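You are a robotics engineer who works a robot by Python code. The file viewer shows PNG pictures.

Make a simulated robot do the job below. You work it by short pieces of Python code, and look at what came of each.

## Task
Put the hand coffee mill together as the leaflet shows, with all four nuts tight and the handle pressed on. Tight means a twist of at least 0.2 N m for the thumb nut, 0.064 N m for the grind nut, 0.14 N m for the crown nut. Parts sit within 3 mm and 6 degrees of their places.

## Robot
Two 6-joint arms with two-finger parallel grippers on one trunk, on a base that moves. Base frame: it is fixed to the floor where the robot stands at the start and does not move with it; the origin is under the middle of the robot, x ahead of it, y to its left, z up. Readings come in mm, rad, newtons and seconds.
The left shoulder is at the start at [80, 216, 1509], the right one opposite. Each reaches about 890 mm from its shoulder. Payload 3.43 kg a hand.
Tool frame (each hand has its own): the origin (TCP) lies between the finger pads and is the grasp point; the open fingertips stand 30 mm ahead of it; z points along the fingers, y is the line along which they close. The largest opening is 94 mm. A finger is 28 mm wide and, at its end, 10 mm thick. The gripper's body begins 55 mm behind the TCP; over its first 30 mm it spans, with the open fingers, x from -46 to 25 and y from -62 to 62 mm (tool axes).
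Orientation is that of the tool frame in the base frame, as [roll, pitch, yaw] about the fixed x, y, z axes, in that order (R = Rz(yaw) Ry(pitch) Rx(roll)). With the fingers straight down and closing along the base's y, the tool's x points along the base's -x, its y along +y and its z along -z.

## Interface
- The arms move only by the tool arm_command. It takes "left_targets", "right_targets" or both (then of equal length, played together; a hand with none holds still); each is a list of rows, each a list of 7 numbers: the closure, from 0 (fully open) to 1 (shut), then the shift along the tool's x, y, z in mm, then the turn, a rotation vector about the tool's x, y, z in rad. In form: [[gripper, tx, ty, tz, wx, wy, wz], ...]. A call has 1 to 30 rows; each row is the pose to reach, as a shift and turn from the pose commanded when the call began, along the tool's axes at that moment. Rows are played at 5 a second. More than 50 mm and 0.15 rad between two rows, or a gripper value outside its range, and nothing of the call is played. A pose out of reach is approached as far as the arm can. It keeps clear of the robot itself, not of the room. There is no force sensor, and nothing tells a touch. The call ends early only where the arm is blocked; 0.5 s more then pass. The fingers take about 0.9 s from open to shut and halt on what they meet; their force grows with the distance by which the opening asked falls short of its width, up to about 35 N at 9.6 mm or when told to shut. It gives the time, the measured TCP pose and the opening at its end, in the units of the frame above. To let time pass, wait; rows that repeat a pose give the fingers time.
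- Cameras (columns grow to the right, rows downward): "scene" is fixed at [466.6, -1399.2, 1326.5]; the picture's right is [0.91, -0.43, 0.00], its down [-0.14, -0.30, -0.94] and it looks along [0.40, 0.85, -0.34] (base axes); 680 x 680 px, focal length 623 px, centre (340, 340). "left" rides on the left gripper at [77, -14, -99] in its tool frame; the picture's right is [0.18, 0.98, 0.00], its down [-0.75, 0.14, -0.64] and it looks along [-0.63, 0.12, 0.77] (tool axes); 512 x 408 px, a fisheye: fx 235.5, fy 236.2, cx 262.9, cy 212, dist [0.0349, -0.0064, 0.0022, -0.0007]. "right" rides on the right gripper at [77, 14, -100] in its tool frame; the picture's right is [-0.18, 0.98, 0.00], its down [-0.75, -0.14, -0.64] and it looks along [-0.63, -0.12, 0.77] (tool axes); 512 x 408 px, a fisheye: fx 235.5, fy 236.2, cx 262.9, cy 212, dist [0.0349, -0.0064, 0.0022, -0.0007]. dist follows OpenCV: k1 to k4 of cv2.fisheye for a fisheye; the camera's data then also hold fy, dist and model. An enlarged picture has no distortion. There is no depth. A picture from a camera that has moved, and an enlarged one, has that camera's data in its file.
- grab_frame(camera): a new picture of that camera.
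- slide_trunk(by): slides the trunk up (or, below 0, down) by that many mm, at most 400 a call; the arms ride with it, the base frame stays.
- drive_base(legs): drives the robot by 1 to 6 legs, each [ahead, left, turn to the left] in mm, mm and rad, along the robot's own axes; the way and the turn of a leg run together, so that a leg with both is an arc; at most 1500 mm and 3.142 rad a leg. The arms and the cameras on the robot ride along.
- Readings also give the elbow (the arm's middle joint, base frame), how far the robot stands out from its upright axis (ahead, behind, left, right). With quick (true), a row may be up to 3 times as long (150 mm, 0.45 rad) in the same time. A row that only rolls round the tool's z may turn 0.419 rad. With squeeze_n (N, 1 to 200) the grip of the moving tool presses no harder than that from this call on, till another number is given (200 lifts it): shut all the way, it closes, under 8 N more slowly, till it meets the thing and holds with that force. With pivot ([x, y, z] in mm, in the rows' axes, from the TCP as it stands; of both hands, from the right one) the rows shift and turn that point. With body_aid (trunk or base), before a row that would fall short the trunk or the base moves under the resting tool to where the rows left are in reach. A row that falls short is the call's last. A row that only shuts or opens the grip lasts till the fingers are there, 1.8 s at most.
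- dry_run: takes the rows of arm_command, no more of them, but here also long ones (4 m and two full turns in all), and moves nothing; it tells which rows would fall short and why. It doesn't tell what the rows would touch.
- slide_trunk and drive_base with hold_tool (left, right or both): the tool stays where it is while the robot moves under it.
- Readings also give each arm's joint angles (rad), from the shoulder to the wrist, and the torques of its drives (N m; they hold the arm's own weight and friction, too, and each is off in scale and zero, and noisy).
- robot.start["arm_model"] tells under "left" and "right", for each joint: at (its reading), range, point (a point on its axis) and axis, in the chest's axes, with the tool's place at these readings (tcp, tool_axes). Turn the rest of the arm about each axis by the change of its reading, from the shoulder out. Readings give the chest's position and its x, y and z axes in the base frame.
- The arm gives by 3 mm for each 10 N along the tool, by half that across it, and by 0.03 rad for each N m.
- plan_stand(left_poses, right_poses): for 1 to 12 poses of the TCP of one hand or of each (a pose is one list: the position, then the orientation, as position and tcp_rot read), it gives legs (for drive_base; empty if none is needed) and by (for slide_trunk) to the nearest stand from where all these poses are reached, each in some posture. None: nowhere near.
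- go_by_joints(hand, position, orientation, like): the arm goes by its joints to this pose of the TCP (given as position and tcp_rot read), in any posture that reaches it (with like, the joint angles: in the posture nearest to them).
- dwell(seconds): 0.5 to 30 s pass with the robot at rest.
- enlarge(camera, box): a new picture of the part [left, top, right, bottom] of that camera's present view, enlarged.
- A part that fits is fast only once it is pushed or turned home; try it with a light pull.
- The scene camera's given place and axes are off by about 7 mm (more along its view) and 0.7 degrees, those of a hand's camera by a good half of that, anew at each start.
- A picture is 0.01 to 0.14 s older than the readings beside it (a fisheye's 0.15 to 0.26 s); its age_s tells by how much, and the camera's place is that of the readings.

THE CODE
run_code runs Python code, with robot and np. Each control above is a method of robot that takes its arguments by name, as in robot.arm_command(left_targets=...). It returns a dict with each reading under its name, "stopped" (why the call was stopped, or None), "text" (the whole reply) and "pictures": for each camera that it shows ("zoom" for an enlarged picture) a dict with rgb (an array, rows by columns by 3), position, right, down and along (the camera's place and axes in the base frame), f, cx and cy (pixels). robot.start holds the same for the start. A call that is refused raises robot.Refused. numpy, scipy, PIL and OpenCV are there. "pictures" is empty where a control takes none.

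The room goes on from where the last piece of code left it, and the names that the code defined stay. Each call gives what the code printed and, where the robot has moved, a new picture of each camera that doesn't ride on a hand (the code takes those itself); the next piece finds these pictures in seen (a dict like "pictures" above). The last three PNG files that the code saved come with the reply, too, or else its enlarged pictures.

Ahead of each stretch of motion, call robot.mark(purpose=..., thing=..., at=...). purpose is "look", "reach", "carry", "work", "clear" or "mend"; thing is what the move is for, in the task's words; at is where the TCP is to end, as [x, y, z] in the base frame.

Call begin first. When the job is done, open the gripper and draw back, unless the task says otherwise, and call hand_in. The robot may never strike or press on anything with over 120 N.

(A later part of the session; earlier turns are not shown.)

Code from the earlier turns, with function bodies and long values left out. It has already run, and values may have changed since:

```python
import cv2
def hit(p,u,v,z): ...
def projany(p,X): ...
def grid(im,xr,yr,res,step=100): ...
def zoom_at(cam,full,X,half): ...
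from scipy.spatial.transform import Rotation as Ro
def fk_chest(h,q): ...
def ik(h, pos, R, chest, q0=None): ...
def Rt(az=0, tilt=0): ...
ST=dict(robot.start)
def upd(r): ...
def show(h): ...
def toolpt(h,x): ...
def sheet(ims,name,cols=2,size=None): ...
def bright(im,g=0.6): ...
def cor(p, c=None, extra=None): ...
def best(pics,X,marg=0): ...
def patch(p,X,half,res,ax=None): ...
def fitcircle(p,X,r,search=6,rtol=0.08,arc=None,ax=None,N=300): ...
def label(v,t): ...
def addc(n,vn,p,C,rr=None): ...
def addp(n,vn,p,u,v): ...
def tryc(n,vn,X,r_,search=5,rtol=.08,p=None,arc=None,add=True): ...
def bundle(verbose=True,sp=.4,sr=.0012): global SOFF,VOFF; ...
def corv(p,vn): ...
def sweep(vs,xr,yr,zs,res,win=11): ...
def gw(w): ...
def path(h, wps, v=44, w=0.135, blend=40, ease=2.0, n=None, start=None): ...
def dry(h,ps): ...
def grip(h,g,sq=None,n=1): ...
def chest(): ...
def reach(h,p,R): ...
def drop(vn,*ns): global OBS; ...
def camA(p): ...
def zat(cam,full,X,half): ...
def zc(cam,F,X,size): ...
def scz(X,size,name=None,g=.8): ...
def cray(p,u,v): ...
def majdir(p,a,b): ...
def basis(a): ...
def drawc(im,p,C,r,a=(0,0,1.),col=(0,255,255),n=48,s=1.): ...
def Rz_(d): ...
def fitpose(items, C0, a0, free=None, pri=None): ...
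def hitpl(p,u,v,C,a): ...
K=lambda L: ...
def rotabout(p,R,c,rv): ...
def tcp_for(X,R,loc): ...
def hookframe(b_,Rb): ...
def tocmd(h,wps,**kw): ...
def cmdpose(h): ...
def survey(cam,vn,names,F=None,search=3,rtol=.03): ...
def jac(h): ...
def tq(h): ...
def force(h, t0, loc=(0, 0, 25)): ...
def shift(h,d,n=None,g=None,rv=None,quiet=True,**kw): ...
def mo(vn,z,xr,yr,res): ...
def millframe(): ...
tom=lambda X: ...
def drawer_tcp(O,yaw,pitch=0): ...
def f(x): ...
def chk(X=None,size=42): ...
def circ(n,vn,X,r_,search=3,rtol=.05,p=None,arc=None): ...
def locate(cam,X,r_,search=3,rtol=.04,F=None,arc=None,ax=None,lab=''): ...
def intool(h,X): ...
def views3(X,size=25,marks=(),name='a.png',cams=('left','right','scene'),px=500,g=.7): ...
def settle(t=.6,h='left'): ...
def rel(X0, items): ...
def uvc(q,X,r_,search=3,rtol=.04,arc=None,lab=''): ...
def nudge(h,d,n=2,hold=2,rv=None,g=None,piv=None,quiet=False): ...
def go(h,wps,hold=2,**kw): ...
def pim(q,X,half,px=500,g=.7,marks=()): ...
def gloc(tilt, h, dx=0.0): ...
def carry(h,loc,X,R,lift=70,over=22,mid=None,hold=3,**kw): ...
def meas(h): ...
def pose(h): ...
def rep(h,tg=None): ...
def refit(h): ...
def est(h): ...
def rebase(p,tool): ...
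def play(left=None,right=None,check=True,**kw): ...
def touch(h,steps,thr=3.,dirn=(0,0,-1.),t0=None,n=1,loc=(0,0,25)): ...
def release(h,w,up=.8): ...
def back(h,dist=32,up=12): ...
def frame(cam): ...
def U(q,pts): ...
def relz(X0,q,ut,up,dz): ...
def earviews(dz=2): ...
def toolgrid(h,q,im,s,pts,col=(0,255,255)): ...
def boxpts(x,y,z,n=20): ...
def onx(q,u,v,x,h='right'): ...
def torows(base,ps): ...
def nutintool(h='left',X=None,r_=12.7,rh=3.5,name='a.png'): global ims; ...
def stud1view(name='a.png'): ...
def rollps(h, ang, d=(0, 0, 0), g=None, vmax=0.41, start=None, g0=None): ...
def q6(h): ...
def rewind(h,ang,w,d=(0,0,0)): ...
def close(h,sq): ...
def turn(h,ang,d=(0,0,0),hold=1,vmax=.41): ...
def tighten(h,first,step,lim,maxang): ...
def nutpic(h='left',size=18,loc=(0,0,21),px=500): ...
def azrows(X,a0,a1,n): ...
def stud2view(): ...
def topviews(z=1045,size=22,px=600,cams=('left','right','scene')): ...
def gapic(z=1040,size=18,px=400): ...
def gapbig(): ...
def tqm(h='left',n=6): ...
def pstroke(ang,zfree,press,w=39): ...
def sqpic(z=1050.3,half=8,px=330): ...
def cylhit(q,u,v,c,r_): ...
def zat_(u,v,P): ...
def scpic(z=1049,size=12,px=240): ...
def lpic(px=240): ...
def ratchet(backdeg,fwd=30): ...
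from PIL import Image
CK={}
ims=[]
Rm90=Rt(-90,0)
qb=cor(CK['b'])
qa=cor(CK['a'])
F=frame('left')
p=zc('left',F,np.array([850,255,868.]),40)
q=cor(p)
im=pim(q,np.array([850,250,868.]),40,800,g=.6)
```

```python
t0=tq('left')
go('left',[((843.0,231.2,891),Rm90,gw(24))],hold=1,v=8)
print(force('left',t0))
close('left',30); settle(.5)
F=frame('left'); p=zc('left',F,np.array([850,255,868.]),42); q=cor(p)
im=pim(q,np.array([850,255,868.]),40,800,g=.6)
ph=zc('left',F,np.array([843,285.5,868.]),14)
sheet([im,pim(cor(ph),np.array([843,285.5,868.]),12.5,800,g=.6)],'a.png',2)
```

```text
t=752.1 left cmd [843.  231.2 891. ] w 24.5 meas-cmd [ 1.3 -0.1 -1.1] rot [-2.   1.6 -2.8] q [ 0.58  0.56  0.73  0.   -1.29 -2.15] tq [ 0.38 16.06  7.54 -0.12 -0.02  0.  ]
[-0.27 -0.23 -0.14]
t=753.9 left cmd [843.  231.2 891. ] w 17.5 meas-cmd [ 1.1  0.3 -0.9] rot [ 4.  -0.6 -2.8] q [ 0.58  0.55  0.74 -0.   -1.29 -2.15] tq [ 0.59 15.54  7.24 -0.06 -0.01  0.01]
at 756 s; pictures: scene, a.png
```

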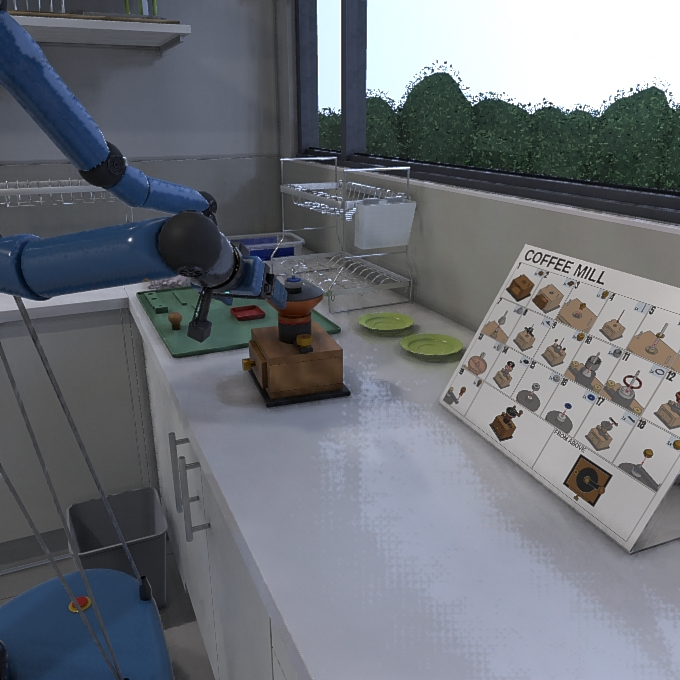

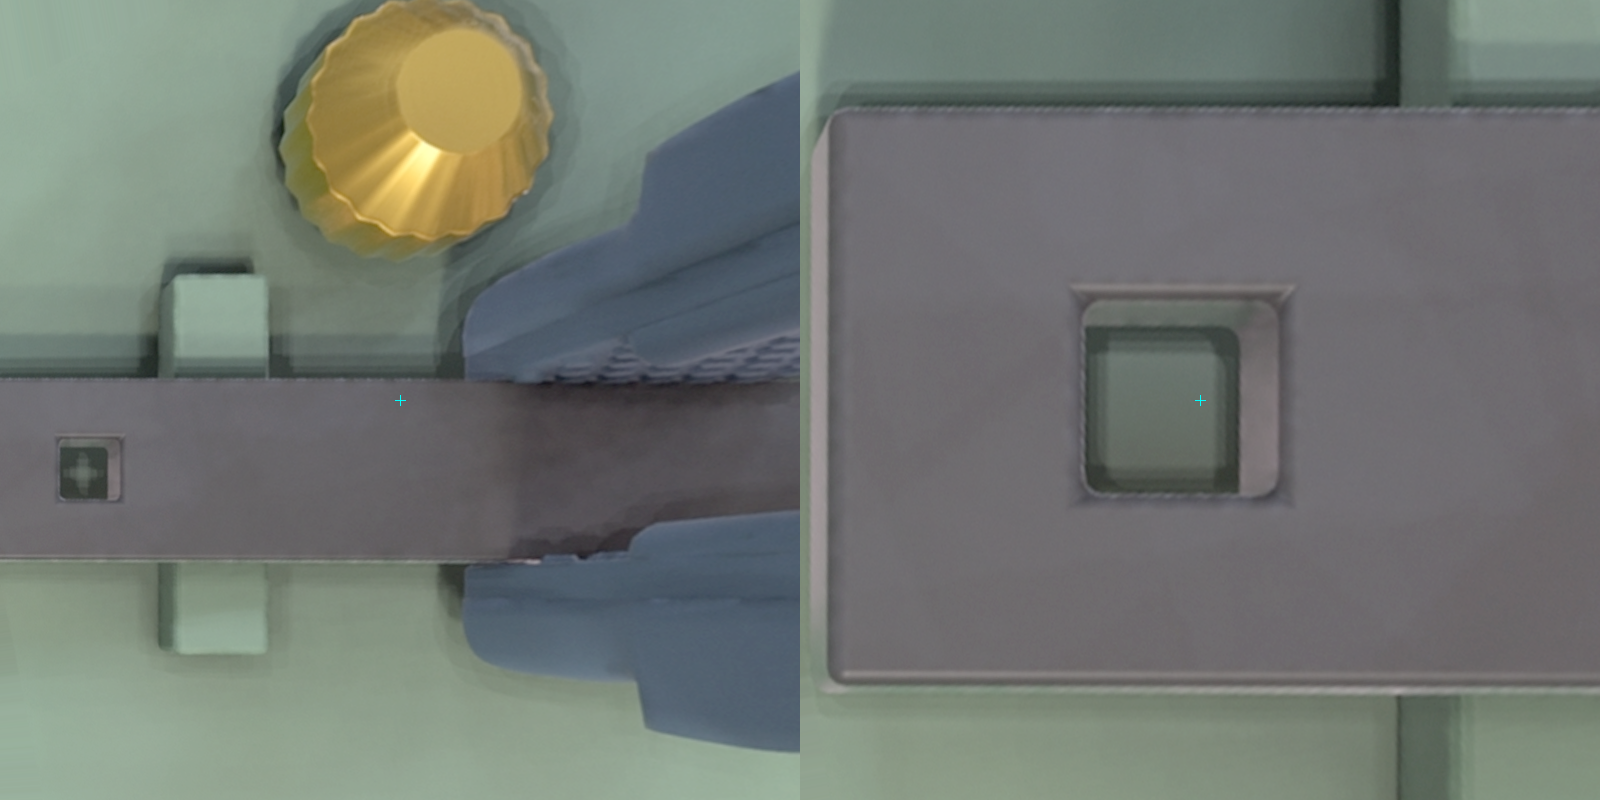

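```python
CRN=np.array([878.2,252.0,873.8])
HL=intool('left',[843.1,286.1,868.]); print(HL)
R96=Rt(-96,0)
tg=tcp_for([850.2,-397.6,1075.],R96,HL); print(tg)
for p in [(872,-300,1098),(862,-400,1108),(tg[0],tg[1],1108),tg]: print(reach('left',np.array(p,float),R96))
robot.mark(purpose='carry',thing='crank',at=[float(tg[0]),float(tg[1]),1075.5])
go('left',[((843.0,231.2,955),None),((850,-100,1022),Rt(-93,0)),((872,-300,1098),R96),((862,-400,1108),R96),((tg[0],tg[1],1108),R96),(tg,R96)],hold=3,blend=30)
P=views3(np.array([849.5,-398,1066.]),14,px=600)
```

```text
[54.9  0.1 23. ]
[ 844.36 -452.19 1098.  ]
(array([-0.49,  0.53,  0.  ,  1.43,  0.  , -1.97, -1.18]), 0.0)
(array([-0.65,  0.68,  0.  ,  1.21,  0.  , -1.89, -1.02]), 0.0)
(array([-0.74,  0.74,  0.  ,  1.09,  0.  , -1.83, -0.93]), 0.0)
(array([-0.74,  0.74,  0.  ,  1.06,  0.  , -1.8 , -0.93]), 0.0)
t=761.0 left cmd [ 844.36 -452.19 1098.  ] w 17.5 meas-cmd [ 0.14 -3.21  0.  ] rot [-0.17 -1.58  0.92] q [-0.75  0.74  1.06 -0.   -1.8  -0.93] tq [ 0.32 18.82  8.41 -0.13 -0.07 -0.02]
at 761 s; pictures: scene, a.png
```

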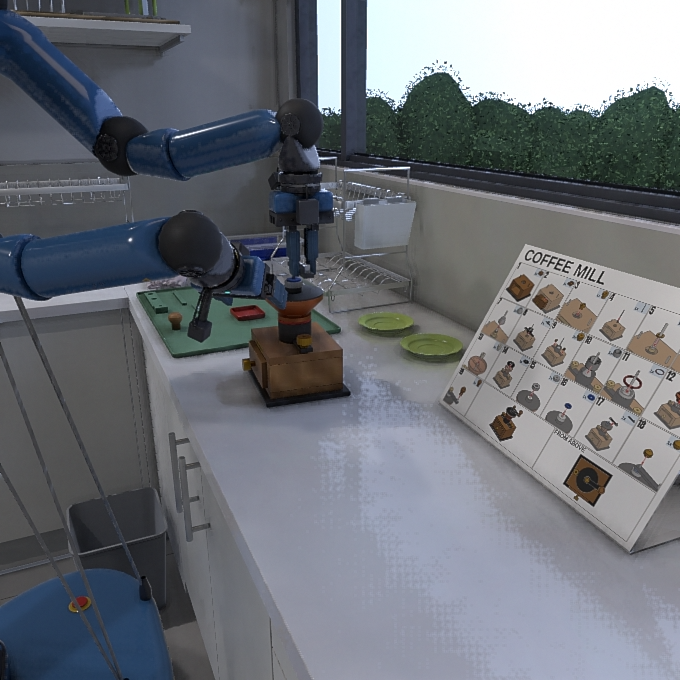

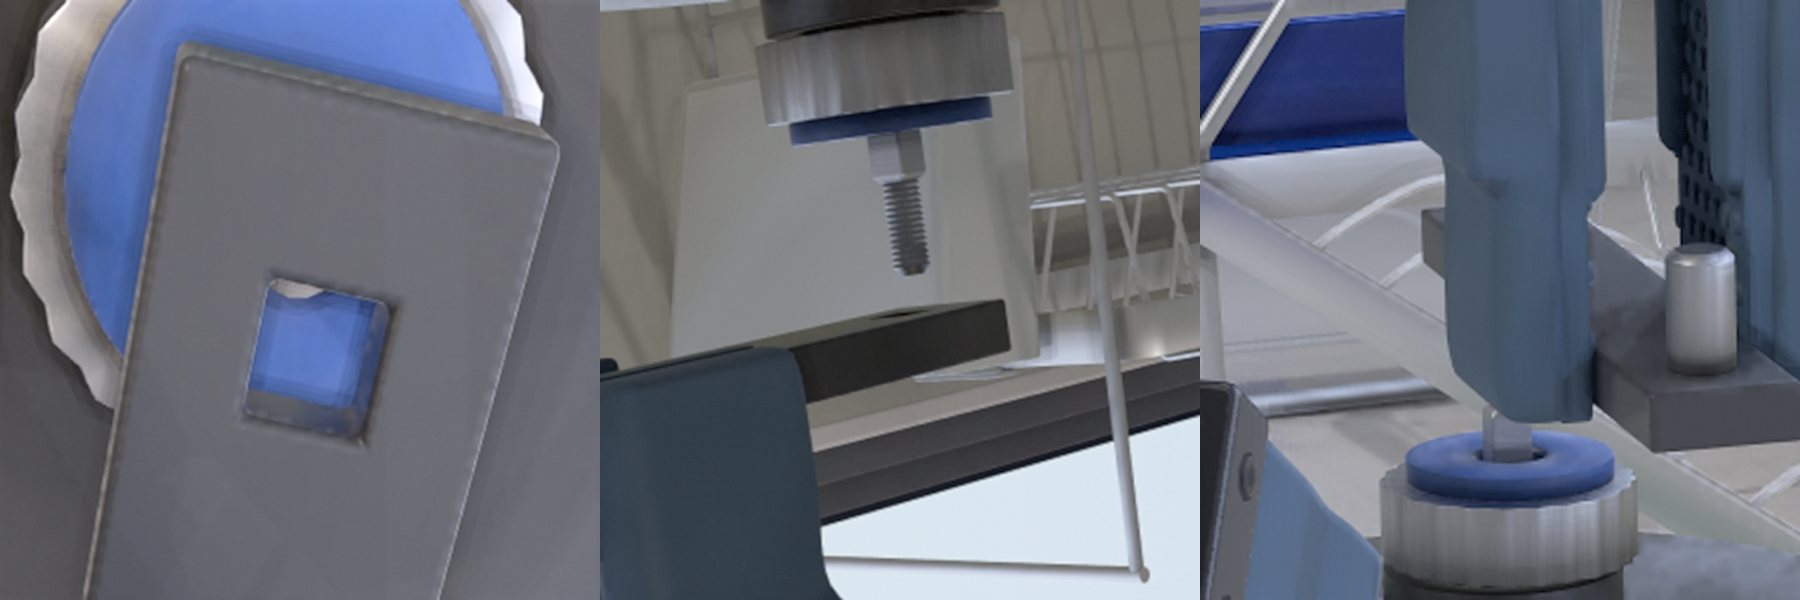

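```python
def crankpic(zoff=0,name='a.png',r_=13,zw=1046.5,arc=None):
    global ims
    ims=[]; F=frame('left'); X=np.array([849.7,-397.8,zw]); p=zc('left',F,X,22); q=cor(p)
    C,rr,v=fitcircle(q,X,r_,5,.04,arc); Ht=toolpt('left',HL)[0]
    im=pim(q,Ht,14,700,g=.7)
    print('washer',C,rr,'hole nominal',Ht,'diff',Ht-C)
    pr=zc('right',frame('right'),np.array([849.5,-398,1056.]),16)
    sheet([cv2.resize(v,(700,700)),im,cv2.resize(bright(pr['rgb'],.7),(560,560),interpolation=cv2.INTER_CUBIC)],name,3); return q,C
q,C=crankpic()
```

```text
washer [ 849.79 -394.67 1046.5 ] 12.886847329881096 hole nominal [ 850.2 -397.6 1075. ] diff [ 0.41 -2.93 28.5 ]
at 761 s; pictures: none, as the robot has not moved
```

```python
im=Image.open('a.png'); print(im.size); im.resize((1800,600)).save('b.png')
```

```text
(2100, 700)
at 761 s; pictures: b.png
```

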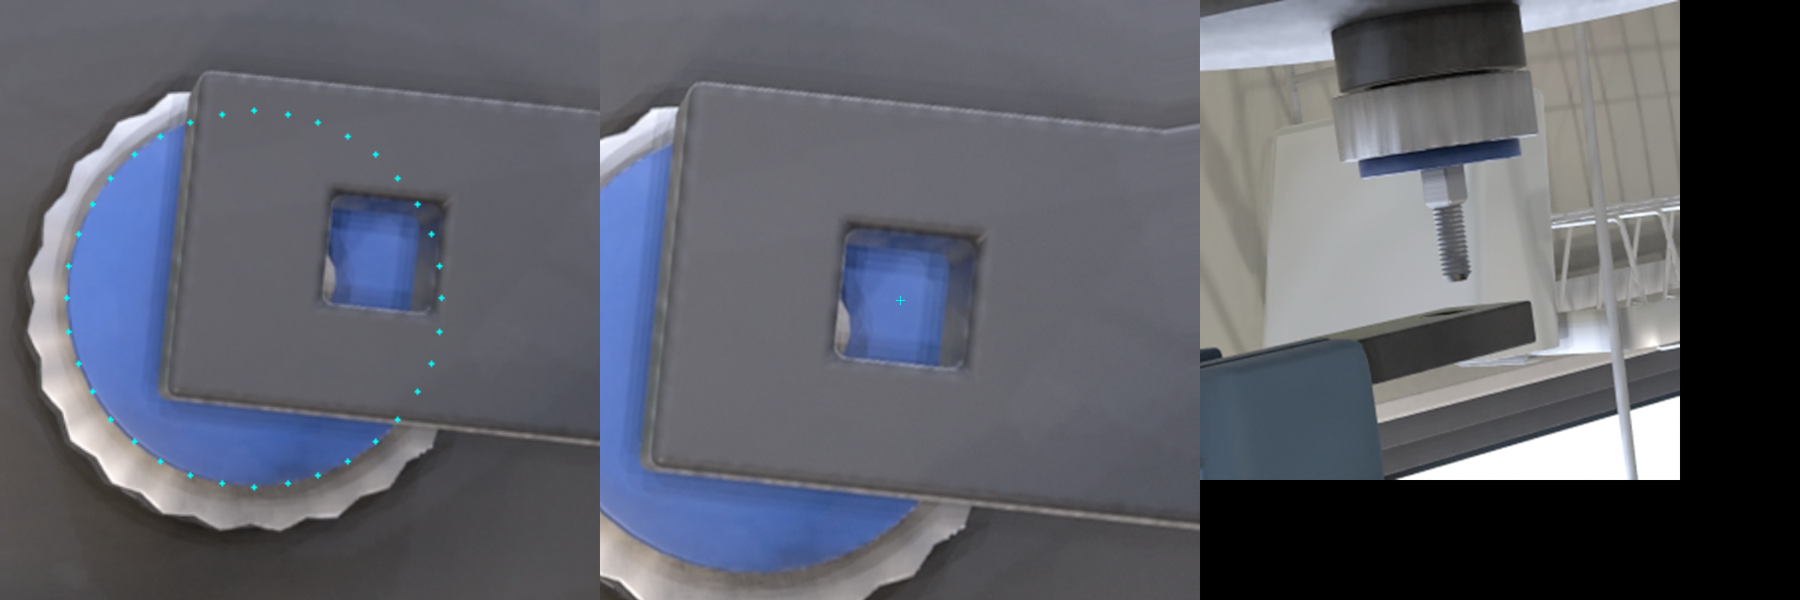

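```python
HL=HL+np.array([-.28,-.05,0])
def crankpic(name='a.png',r_=13,zw=1046.5,arc=None):
    F=frame('left'); X=np.array([849.7,-397.,zw]); p=zc('left',F,X,22); q=cor(p)
    C,rr,v=fitcircle(q,X,r_,5,.03,arc); Ht=toolpt('left',HL)[0]
    im=pim(q,Ht,10,600,g=.7)
    print('washer',C,round(rr,2),'hole',Ht,'diff',Ht-C)
    pr=zc('right',frame('right'),np.array([849.5,-398,1056.]),16)
    sheet([v,im,bright(pr['rgb'],.7)],name,3,size=600); return q,C
nudge('left',[-.3,1.8,-2.3],n=2,hold=2)
q,C=crankpic()
```

```text
t=762.1 left cmd [ 844.06 -450.39 1095.7 ] w 17.5 meas-cmd [-0.36 -1.01  2.2 ] rot [-2.15 -1.38  0.93] q [-0.74  0.73  1.07 -0.   -1.8  -0.93] tq [ 0.23 18.79  8.12 -0.14 -0.05  0.02]
washer [ 847.41 -394.26 1046.5 ] 12.89 hole [ 849.82 -396.07 1072.7 ] diff [ 2.41 -1.81 26.2 ]
at 762 s; pictures: scene, a.png
```

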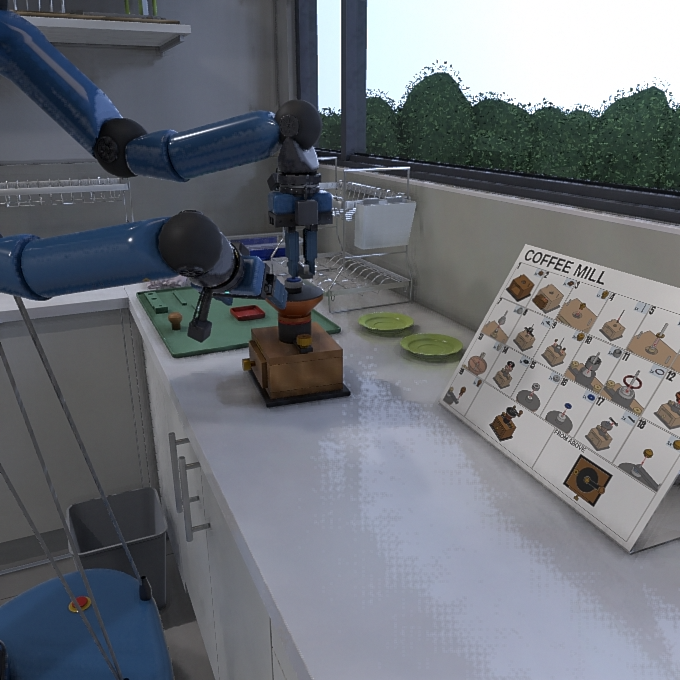

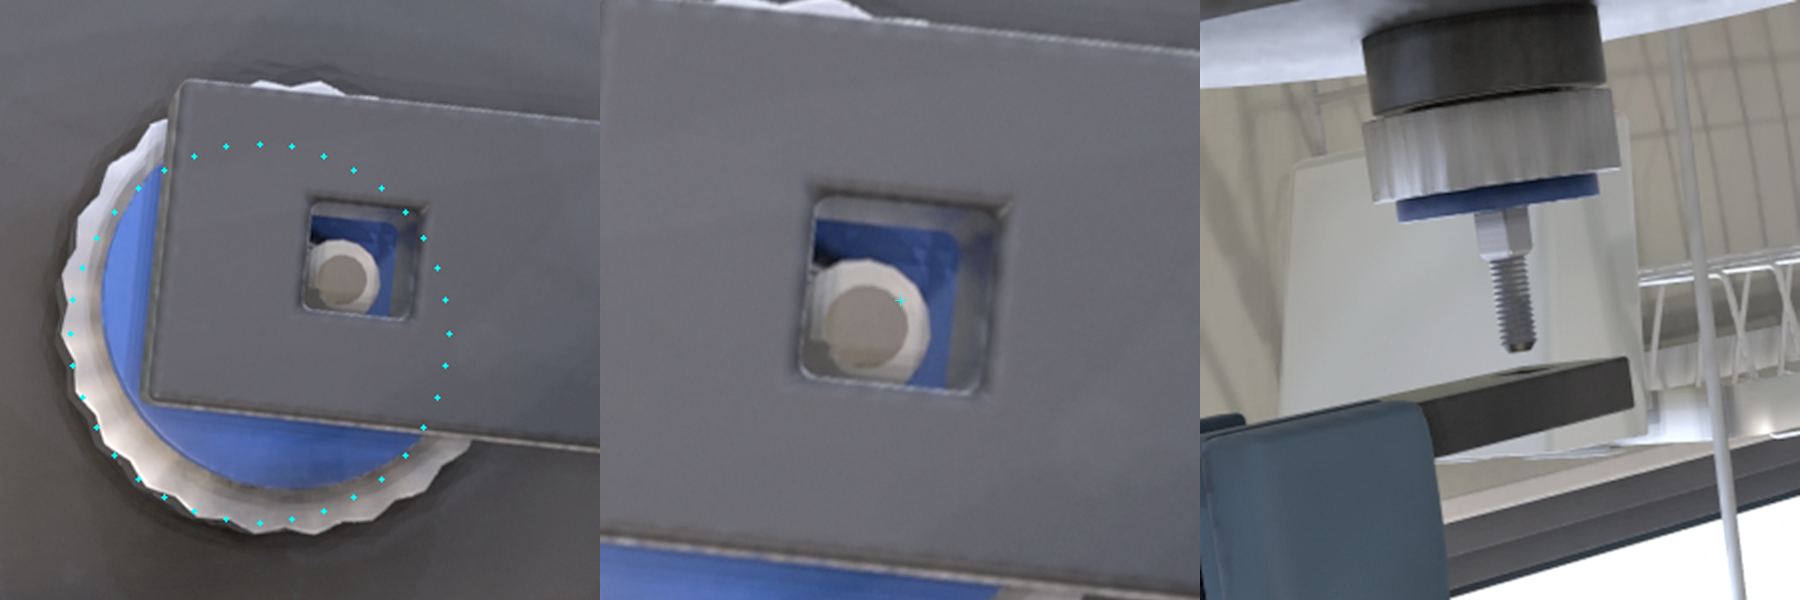

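```python
def crankpic(name='a.png'):
    F=frame('left'); Ht=toolpt('left',HL)[0]; p=zc('left',F,Ht,12); q=cor(p)
    im=pim(q,Ht,10,600,g=.7); pr=zc('right',frame('right'),np.array([849.5,-398,1056.]),16)
    ps=scz(np.array([846,-430,1056.]),30)
    sheet([im,bright(pr['rgb'],.7),bright(ps['rgb'],.7)],name,3,size=600); return q
t0=tq('left')
shift('left',[0,-.3,-4.5],n=2); print(force('left',t0,loc=HL),meas('left')[0])
if force('left',t0,loc=HL)[2]<2: touch('left',[7],thr=2.5,t0=t0,n=2,loc=HL)
q=crankpic()
```

```text
[-0.37  0.1   0.23] [ 843.7 -450.5 1090.5]
  step 7 cmd [ 844.06 -450.69 1084.2 ] dev [ 0.84  0.09 -0.2 ] F [-0.09 -0.18 -0.61]
at 764 s; pictures: scene, a.png
```

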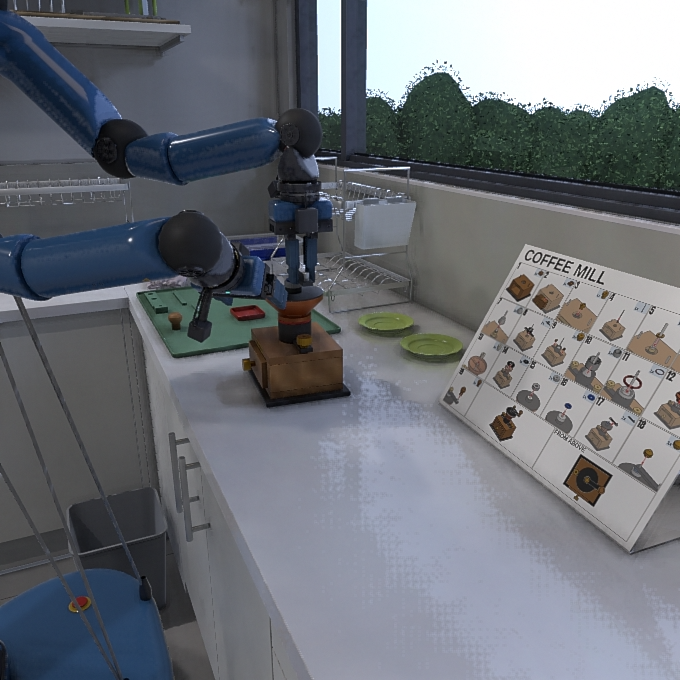

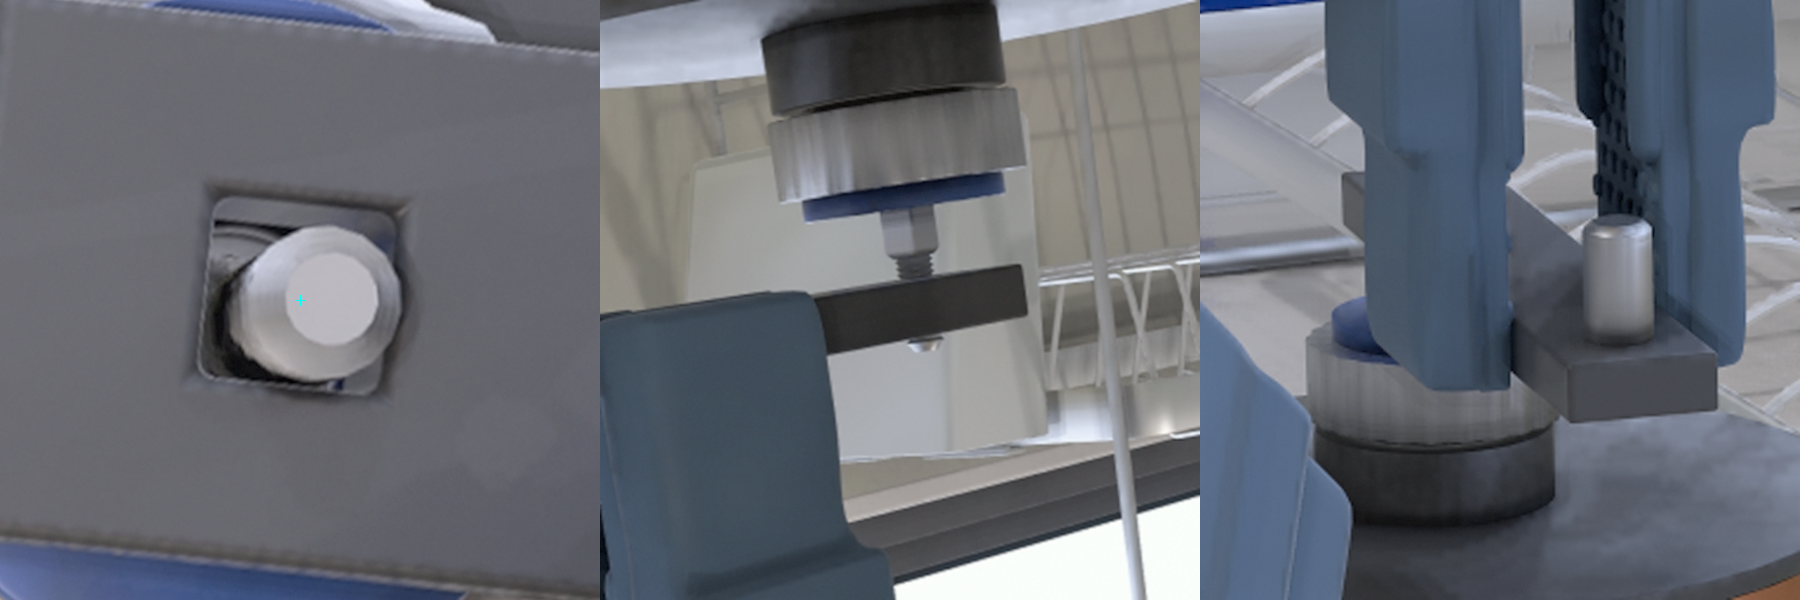

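```python
shift('left',[-.2,-.9,-1.5],n=1); print(force('left',t0,loc=HL),meas('left')[0])
touch('left',[3.5],thr=2.5,t0=t0,n=2,loc=HL)
q=crankpic()
```

```text
[-0.12  0.43  0.14] [ 843.1 -451.  1082.7]
  step 3.5 cmd [ 843.86 -451.59 1079.2 ] dev [-1.56  0.49 -2.2 ] F [-0.29  0.11  0.77]
at 765 s; pictures: scene, a.png
```

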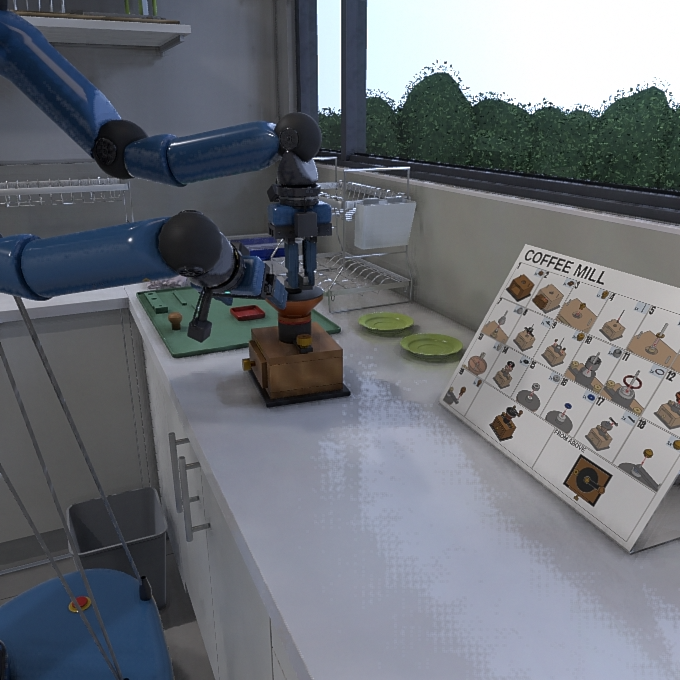

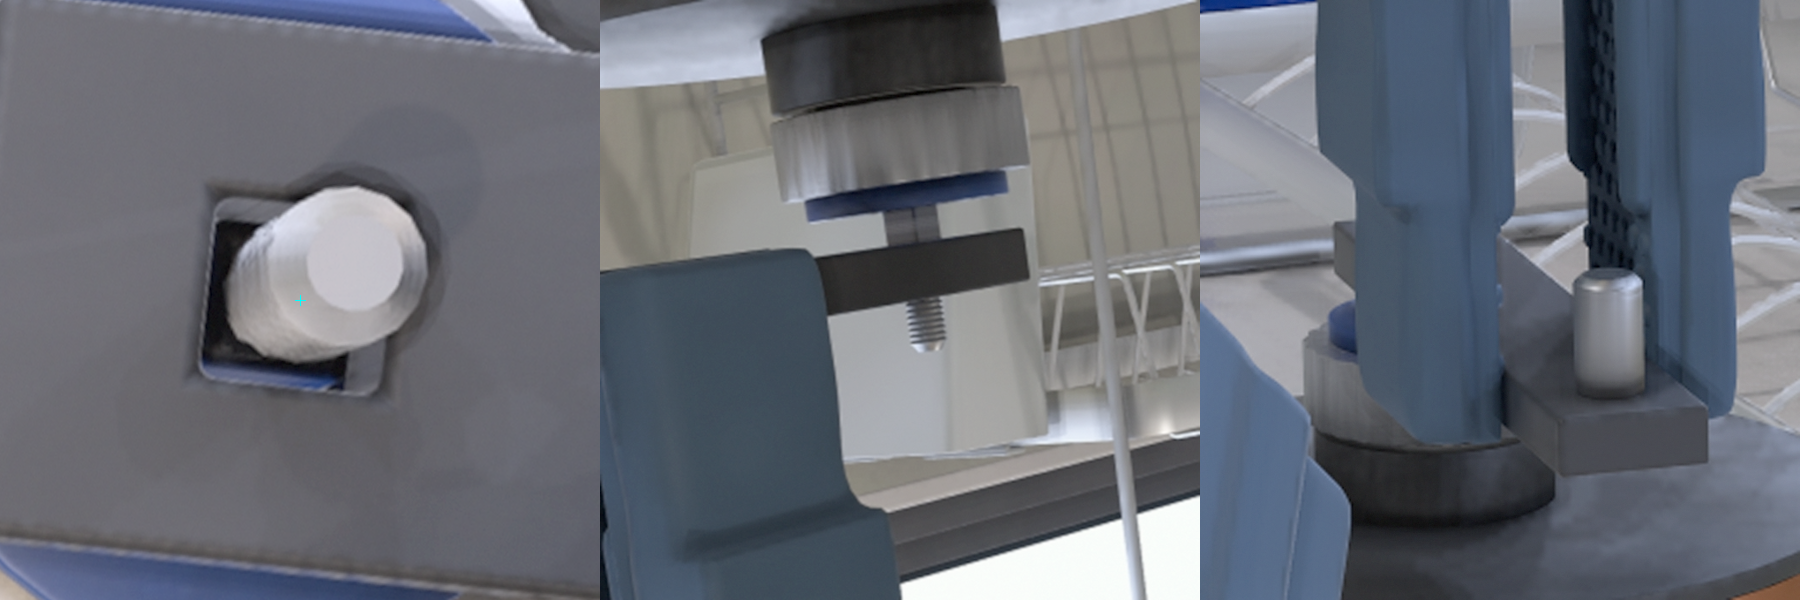

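```python
shift('left',[.6,-.4,-2.5],n=2); print(force('left',t0,loc=HL),meas('left')[0])
if force('left',t0,loc=HL)[2]<2.5: touch('left',[2.2],thr=2.5,t0=t0,n=1,loc=HL)
q=crankpic()
```

```text
[-0.45  0.25 -0.71] [ 843.1 -451.1 1075.8]
  step 2.2 cmd [ 844.46 -451.99 1074.5 ] dev [-0.06  0.19  0.2 ] F [-0.58  0.1   1.27]
at 766 s; pictures: scene, a.png
```

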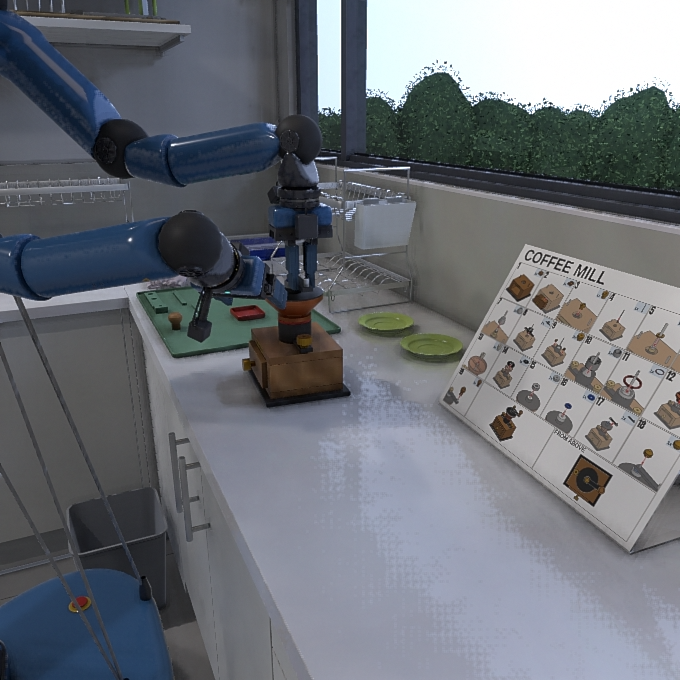

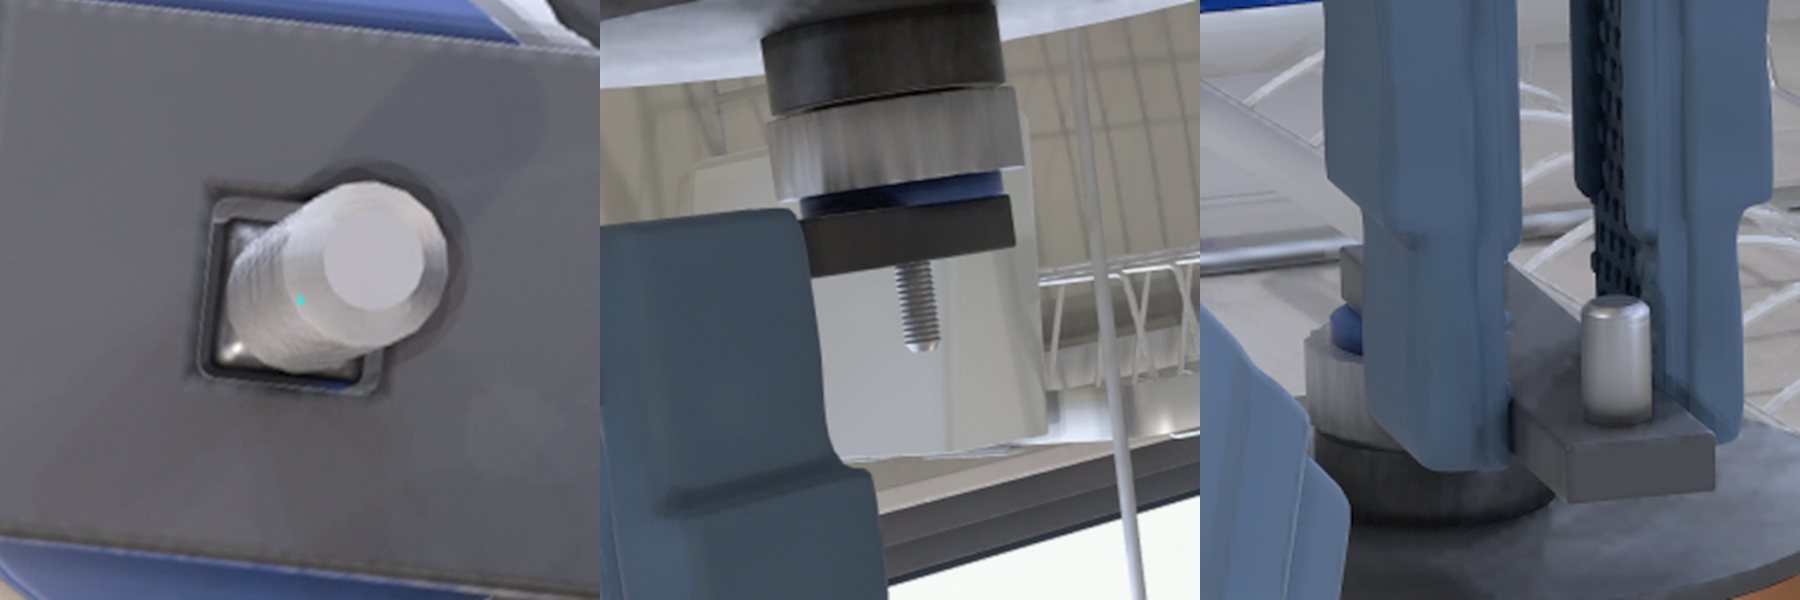

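```python
AX=np.array([849.7,-397.8]); ua=np.array([np.cos(np.radians(-96.2)),np.sin(np.radians(-96.2))])
def rpos(r,z): return np.r_[AX+ua*r,z]
for t in (-90,-86,-80):
    R=Rt(-96.2,t); q0=np.array(ST['right_joint angles']); q0[-1]=1.5
    print(t,ik('right',rpos(102,1038.5),R,chest(),q0))
print(reach('right',rpos(102,1038.5),Rt(83.8,88)))
RC=Rt(-96.2,-89); R0=pose('right')[1]
def rz(a): return Ro.from_euler('z',a,degrees=True).as_matrix()
wps=[((770,-545,1056),Rt(62,70)@rz(60),gw(55)),((808,-562,1046),Rt(76,82)@rz(130),gw(40)),(rpos(150,1038),RC,gw(34)),(rpos(132,1038),RC,gw(34))]
ps=path('right',wps,blend=25); print(len(ps))
q0=np.array(ST['right_joint angles'])
for p,R,g in ps[::3]:
    q0,e=ik('right',p,R,chest(),q0); print(p.round(),q0.round(2),round(e,1),'cam',(p+R@[77,14,-100]).round())
print(robot.dry_run(right_targets=torows(pose('right'),ps[::2]+[ps[-1]]))['text'][:600])
Sc=cor(frame('scene'))
print(hit(Sc,440,405,850),hit(Sc,632,551,850))
```

```text
-90 (array([ 0.49,  0.43,  0.  ,  0.76,  1.42, -1.93,  1.15]), 2.2769359173512693e-13)
-86 (array([ 0.49,  0.39,  0.  ,  0.86,  1.37, -1.91,  1.2 ]), 2.865298632518001e-13)
-80 (array([ 0.48,  0.35,  0.  ,  0.99,  1.3 , -1.89,  1.27]), 3.3715574842161324e-13)
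(array([ 0.49,  0.41,  0.  ,  0.81,  1.4 , -1.92, -1.96]), 0.0)
26
[ 736. -511. 1062.] [ 0.64 -0.23  0.    1.98  1.02 -1.65 -1.36] 0.0 cam [ 645. -599. 1050.]
[ 749. -524. 1060.] [ 0.66 -0.13  0.    1.86  1.09 -1.73 -1.05] 0.0 cam [ 647. -599. 1051.]
[ 762. -537. 1057.] [ 0.69 -0.04  0.    1.71  1.17 -1.78 -0.72] 0.0 cam [ 652. -600. 1059.]
[ 776. -548. 1055.] [ 0.69  0.05  0.    1.56  1.23 -1.83 -0.39] 0.0 cam [ 664. -604. 1076.]
[ 788. -553. 1051.] [ 0.68  0.14  0.    1.4   1.26 -1.89 -0.06] 0.0 cam [ 687. -613. 1098.]
[ 800. -559. 1048.] [ 0.67  0.24  0.    1.21  1.3  -1.94  0.25] 0.0 cam [ 717. -627. 1114.]
[ 812. -559. 1045.] [ 0.65  0.33  0.    1.02  1.33 -1.96  0.55] 0.0 cam [ 754. -639. 1124.]
[ 824. -553. 1041.] [ 0.61  0.42  0.    0.83  1.33 -1.98  0.85] 0.0 cam [ 798. -644. 1126.]
[ 834. -540. 1038.] [ 0.57  0.5   0.    0.63  1.35 -1.98  1.09] 0.0 cam [ 838. -639. 1117.]
every row is in reach
[1033.33 -595.42  850.  ] [ 1017.6 -1005.2   850. ]
at 766 s; pictures: scene
```

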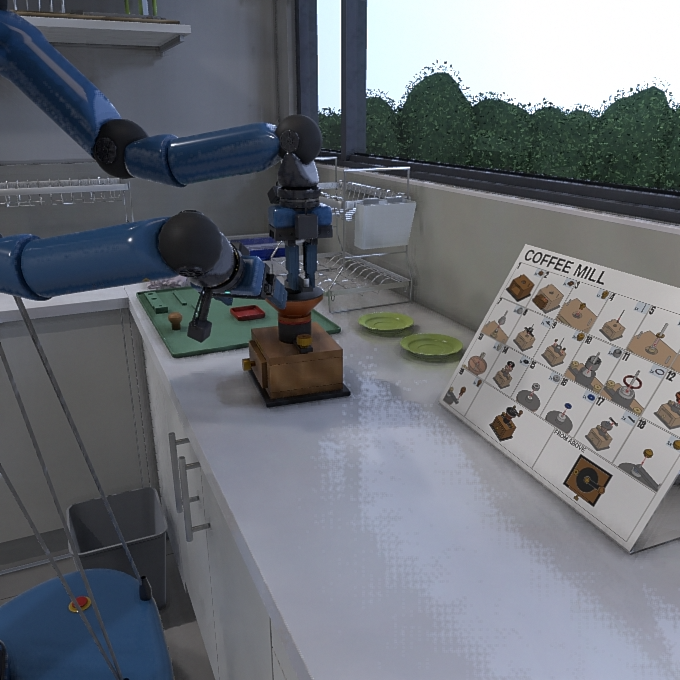

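```python
robot.mark(purpose='reach',thing='crank',at=[float(x) for x in rpos(103,1038)])
wps=[((770,-545,1056),Rt(62,70)@rz(60),gw(55)),((810,-558,1046),Rt(76,82)@rz(130),gw(40)),(rpos(146,1038),RC,gw(34)),(rpos(128,1038),RC,gw(34))]
go('right',wps,blend=25,hold=2)
Fr=frame('right'); Fl=frame('left')
PINB=rpos(82,1052.5)
pr=zc('right',Fr,rpos(85,1052),30); pl=zc('left',Fl,rpos(85,1052),35); ps=scz(rpos(85,1052),45)
sheet([bright(pr['rgb'],.7),bright(pl['rgb'],.7),bright(ps['rgb'],.7)],'a.png',3,size=600)
Image.fromarray(Fr['rgb']).resize((1024,816)).save('b.png')
```

```text
t=771.8 right cmd [ 835.88 -525.05 1038.  ] w 34.1 meas-cmd [-0.58 -0.25  2.8 ] rot [-0.44 -2.05 -0.16] q [ 0.55  0.45  0.73  1.38 -1.97  1.14] tq [-0.39 15.08  5.7   1.1  -0.55  0.01]
at 772 s; pictures: scene, a.png, b.png
```

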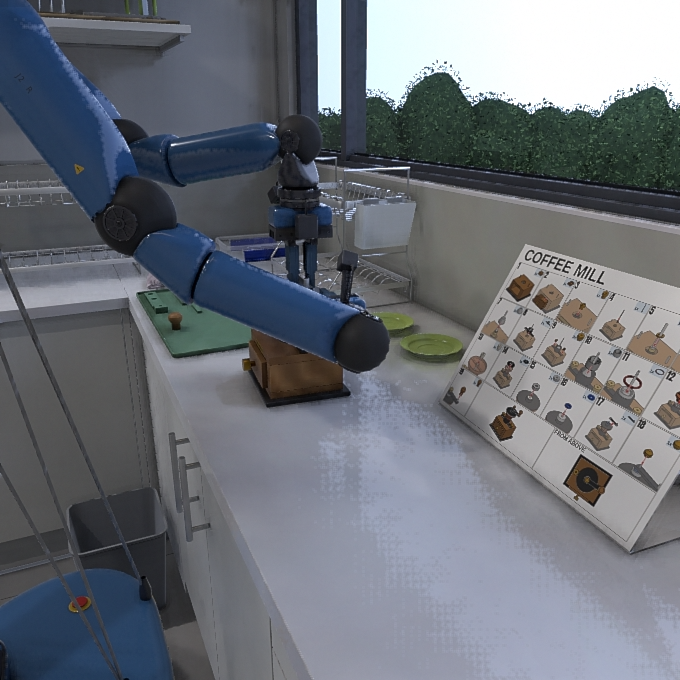

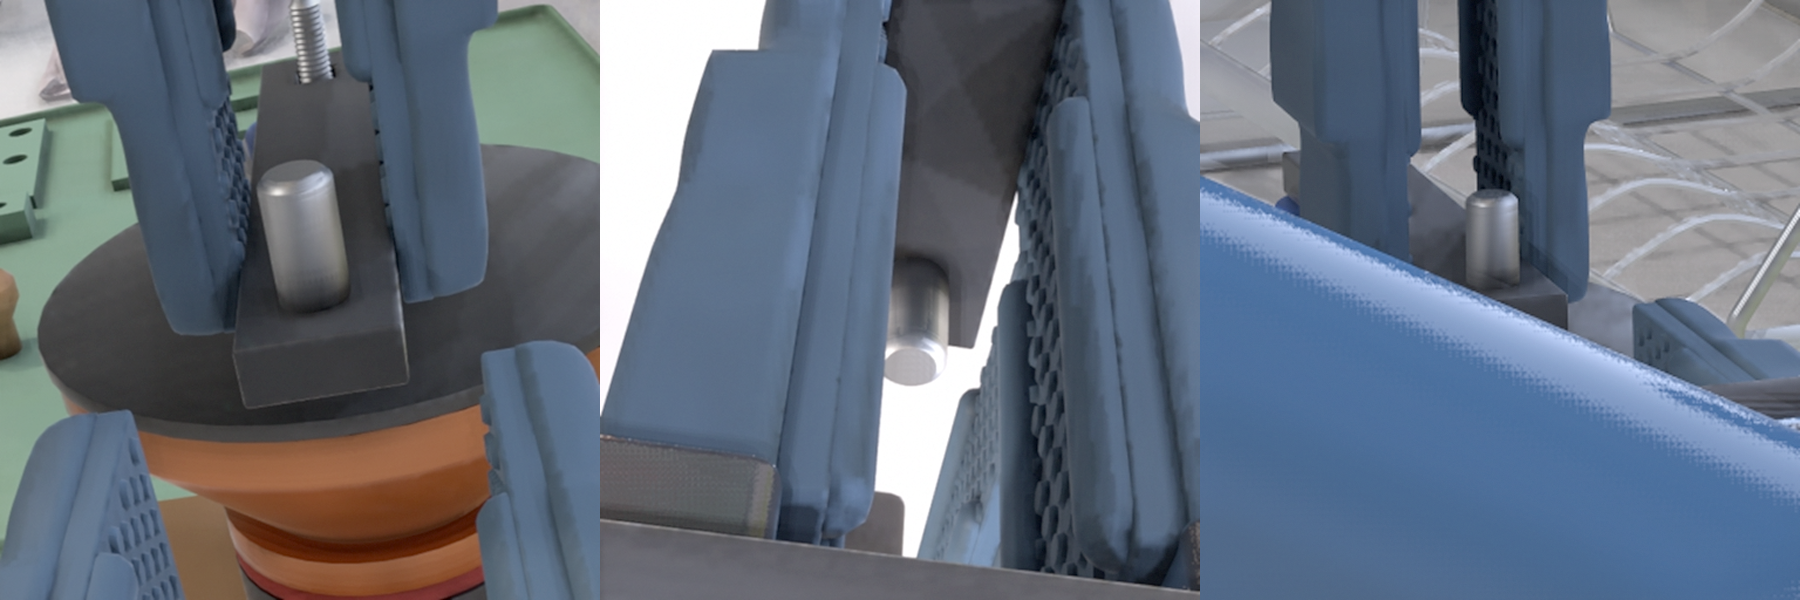

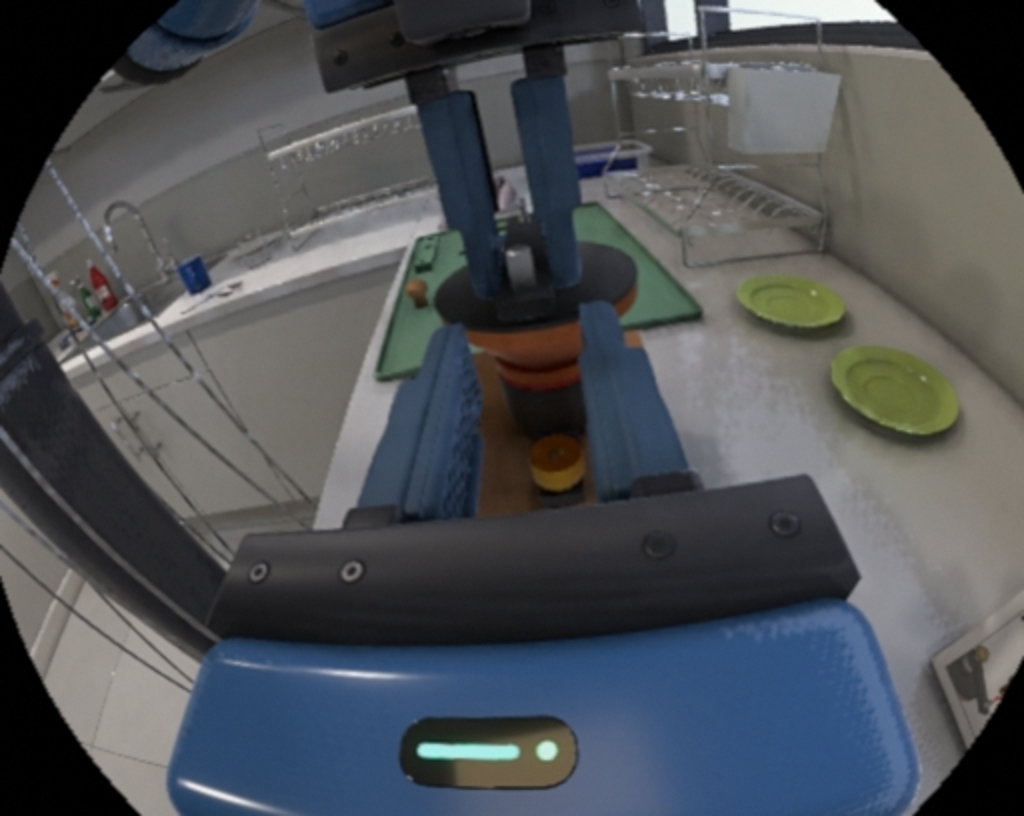

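```python
q=cor(pr); s=600/pr['rgb'].shape[0]
for z in (1046,1048,1050,1052):
    a=hit(q,232.5/s,346/s,z); b=hit(q,404/s,326/s,z); c=hit(q,314/s,76/s,z); pb=hit(q,314/s,291/s,z)
    print(z,'w %.2f'%np.linalg.norm(a-b),'end',intool('right',(a+b)/2),'hole',intool('right',c),'pin',intool('right',pb),'len',np.linalg.norm(c-(a+b)/2).round(1),'az',np.degrees(np.arctan2(*((a+b)/2-c)[1::-1])).round(1))
# finger tip corners
for u in [(131,410),(482,352)]:
    print(intool('right',hitpl(q,u[0]/s,u[1]/s,toolpt('right',[0,0,30])[0],pose('right')[1][:,2])))
```

```text
1046 w 19.99 end [ 8.89  0.68 50.89] hole [ 10.6   -0.08 148.81] pin [ 9.11  0.26 63.27] len 97.9 az -95.8
1048 w 19.42 end [10.81  1.04 46.6 ] hole [ 12.48   0.3  141.72] pin [11.02  0.63 58.63] len 95.1 az -95.8
1050 w 18.85 end [12.74  1.4  42.31] hole [ 14.35   0.68 134.63] pin [12.94  1.   53.98] len 92.3 az -95.8
1052 w 18.28 end [14.67  1.76 38.03] hole [ 16.23   1.07 127.54] pin [14.86  1.37 49.34] len 89.5 az -95.8
[ 13.63 -17.67  30.  ]
[13.85 18.22 30.  ]
at 772 s; pictures: none, as the robot has not moved
```

```python
p,R=pose('right')
go('right',[(p+R@np.array([1.0,1.4,25.]),R,gw(26))],hold=2,v=14)
def rview(name='a.png',X=None,size=22):
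    Fr=frame('right'); X=toolpt('right',[14,0,22])[0] if X is None else X
    pr=zc('right',Fr,X,size); ps=scz(rpos(85,1052),30)
    sheet([bright(pr['rgb'],.7),bright(ps['rgb'],.7)],name,2,size=800); q=cor(pr); q['s']=800/pr['rgb'].shape[0]; return q
q=rview()
```

```text
t=773.4 right cmd [ 839.97 -500.34 1038.56] w 26.4 meas-cmd [-1.27 -0.86  1.74] rot [-1.44 -1.29  0.83] q [ 0.5   0.41  0.79  1.41 -1.93  1.17] tq [ 0.14 14.87  5.56  1.07 -0.47 -0.06]
at 773 s; pictures: scene, a.png
```

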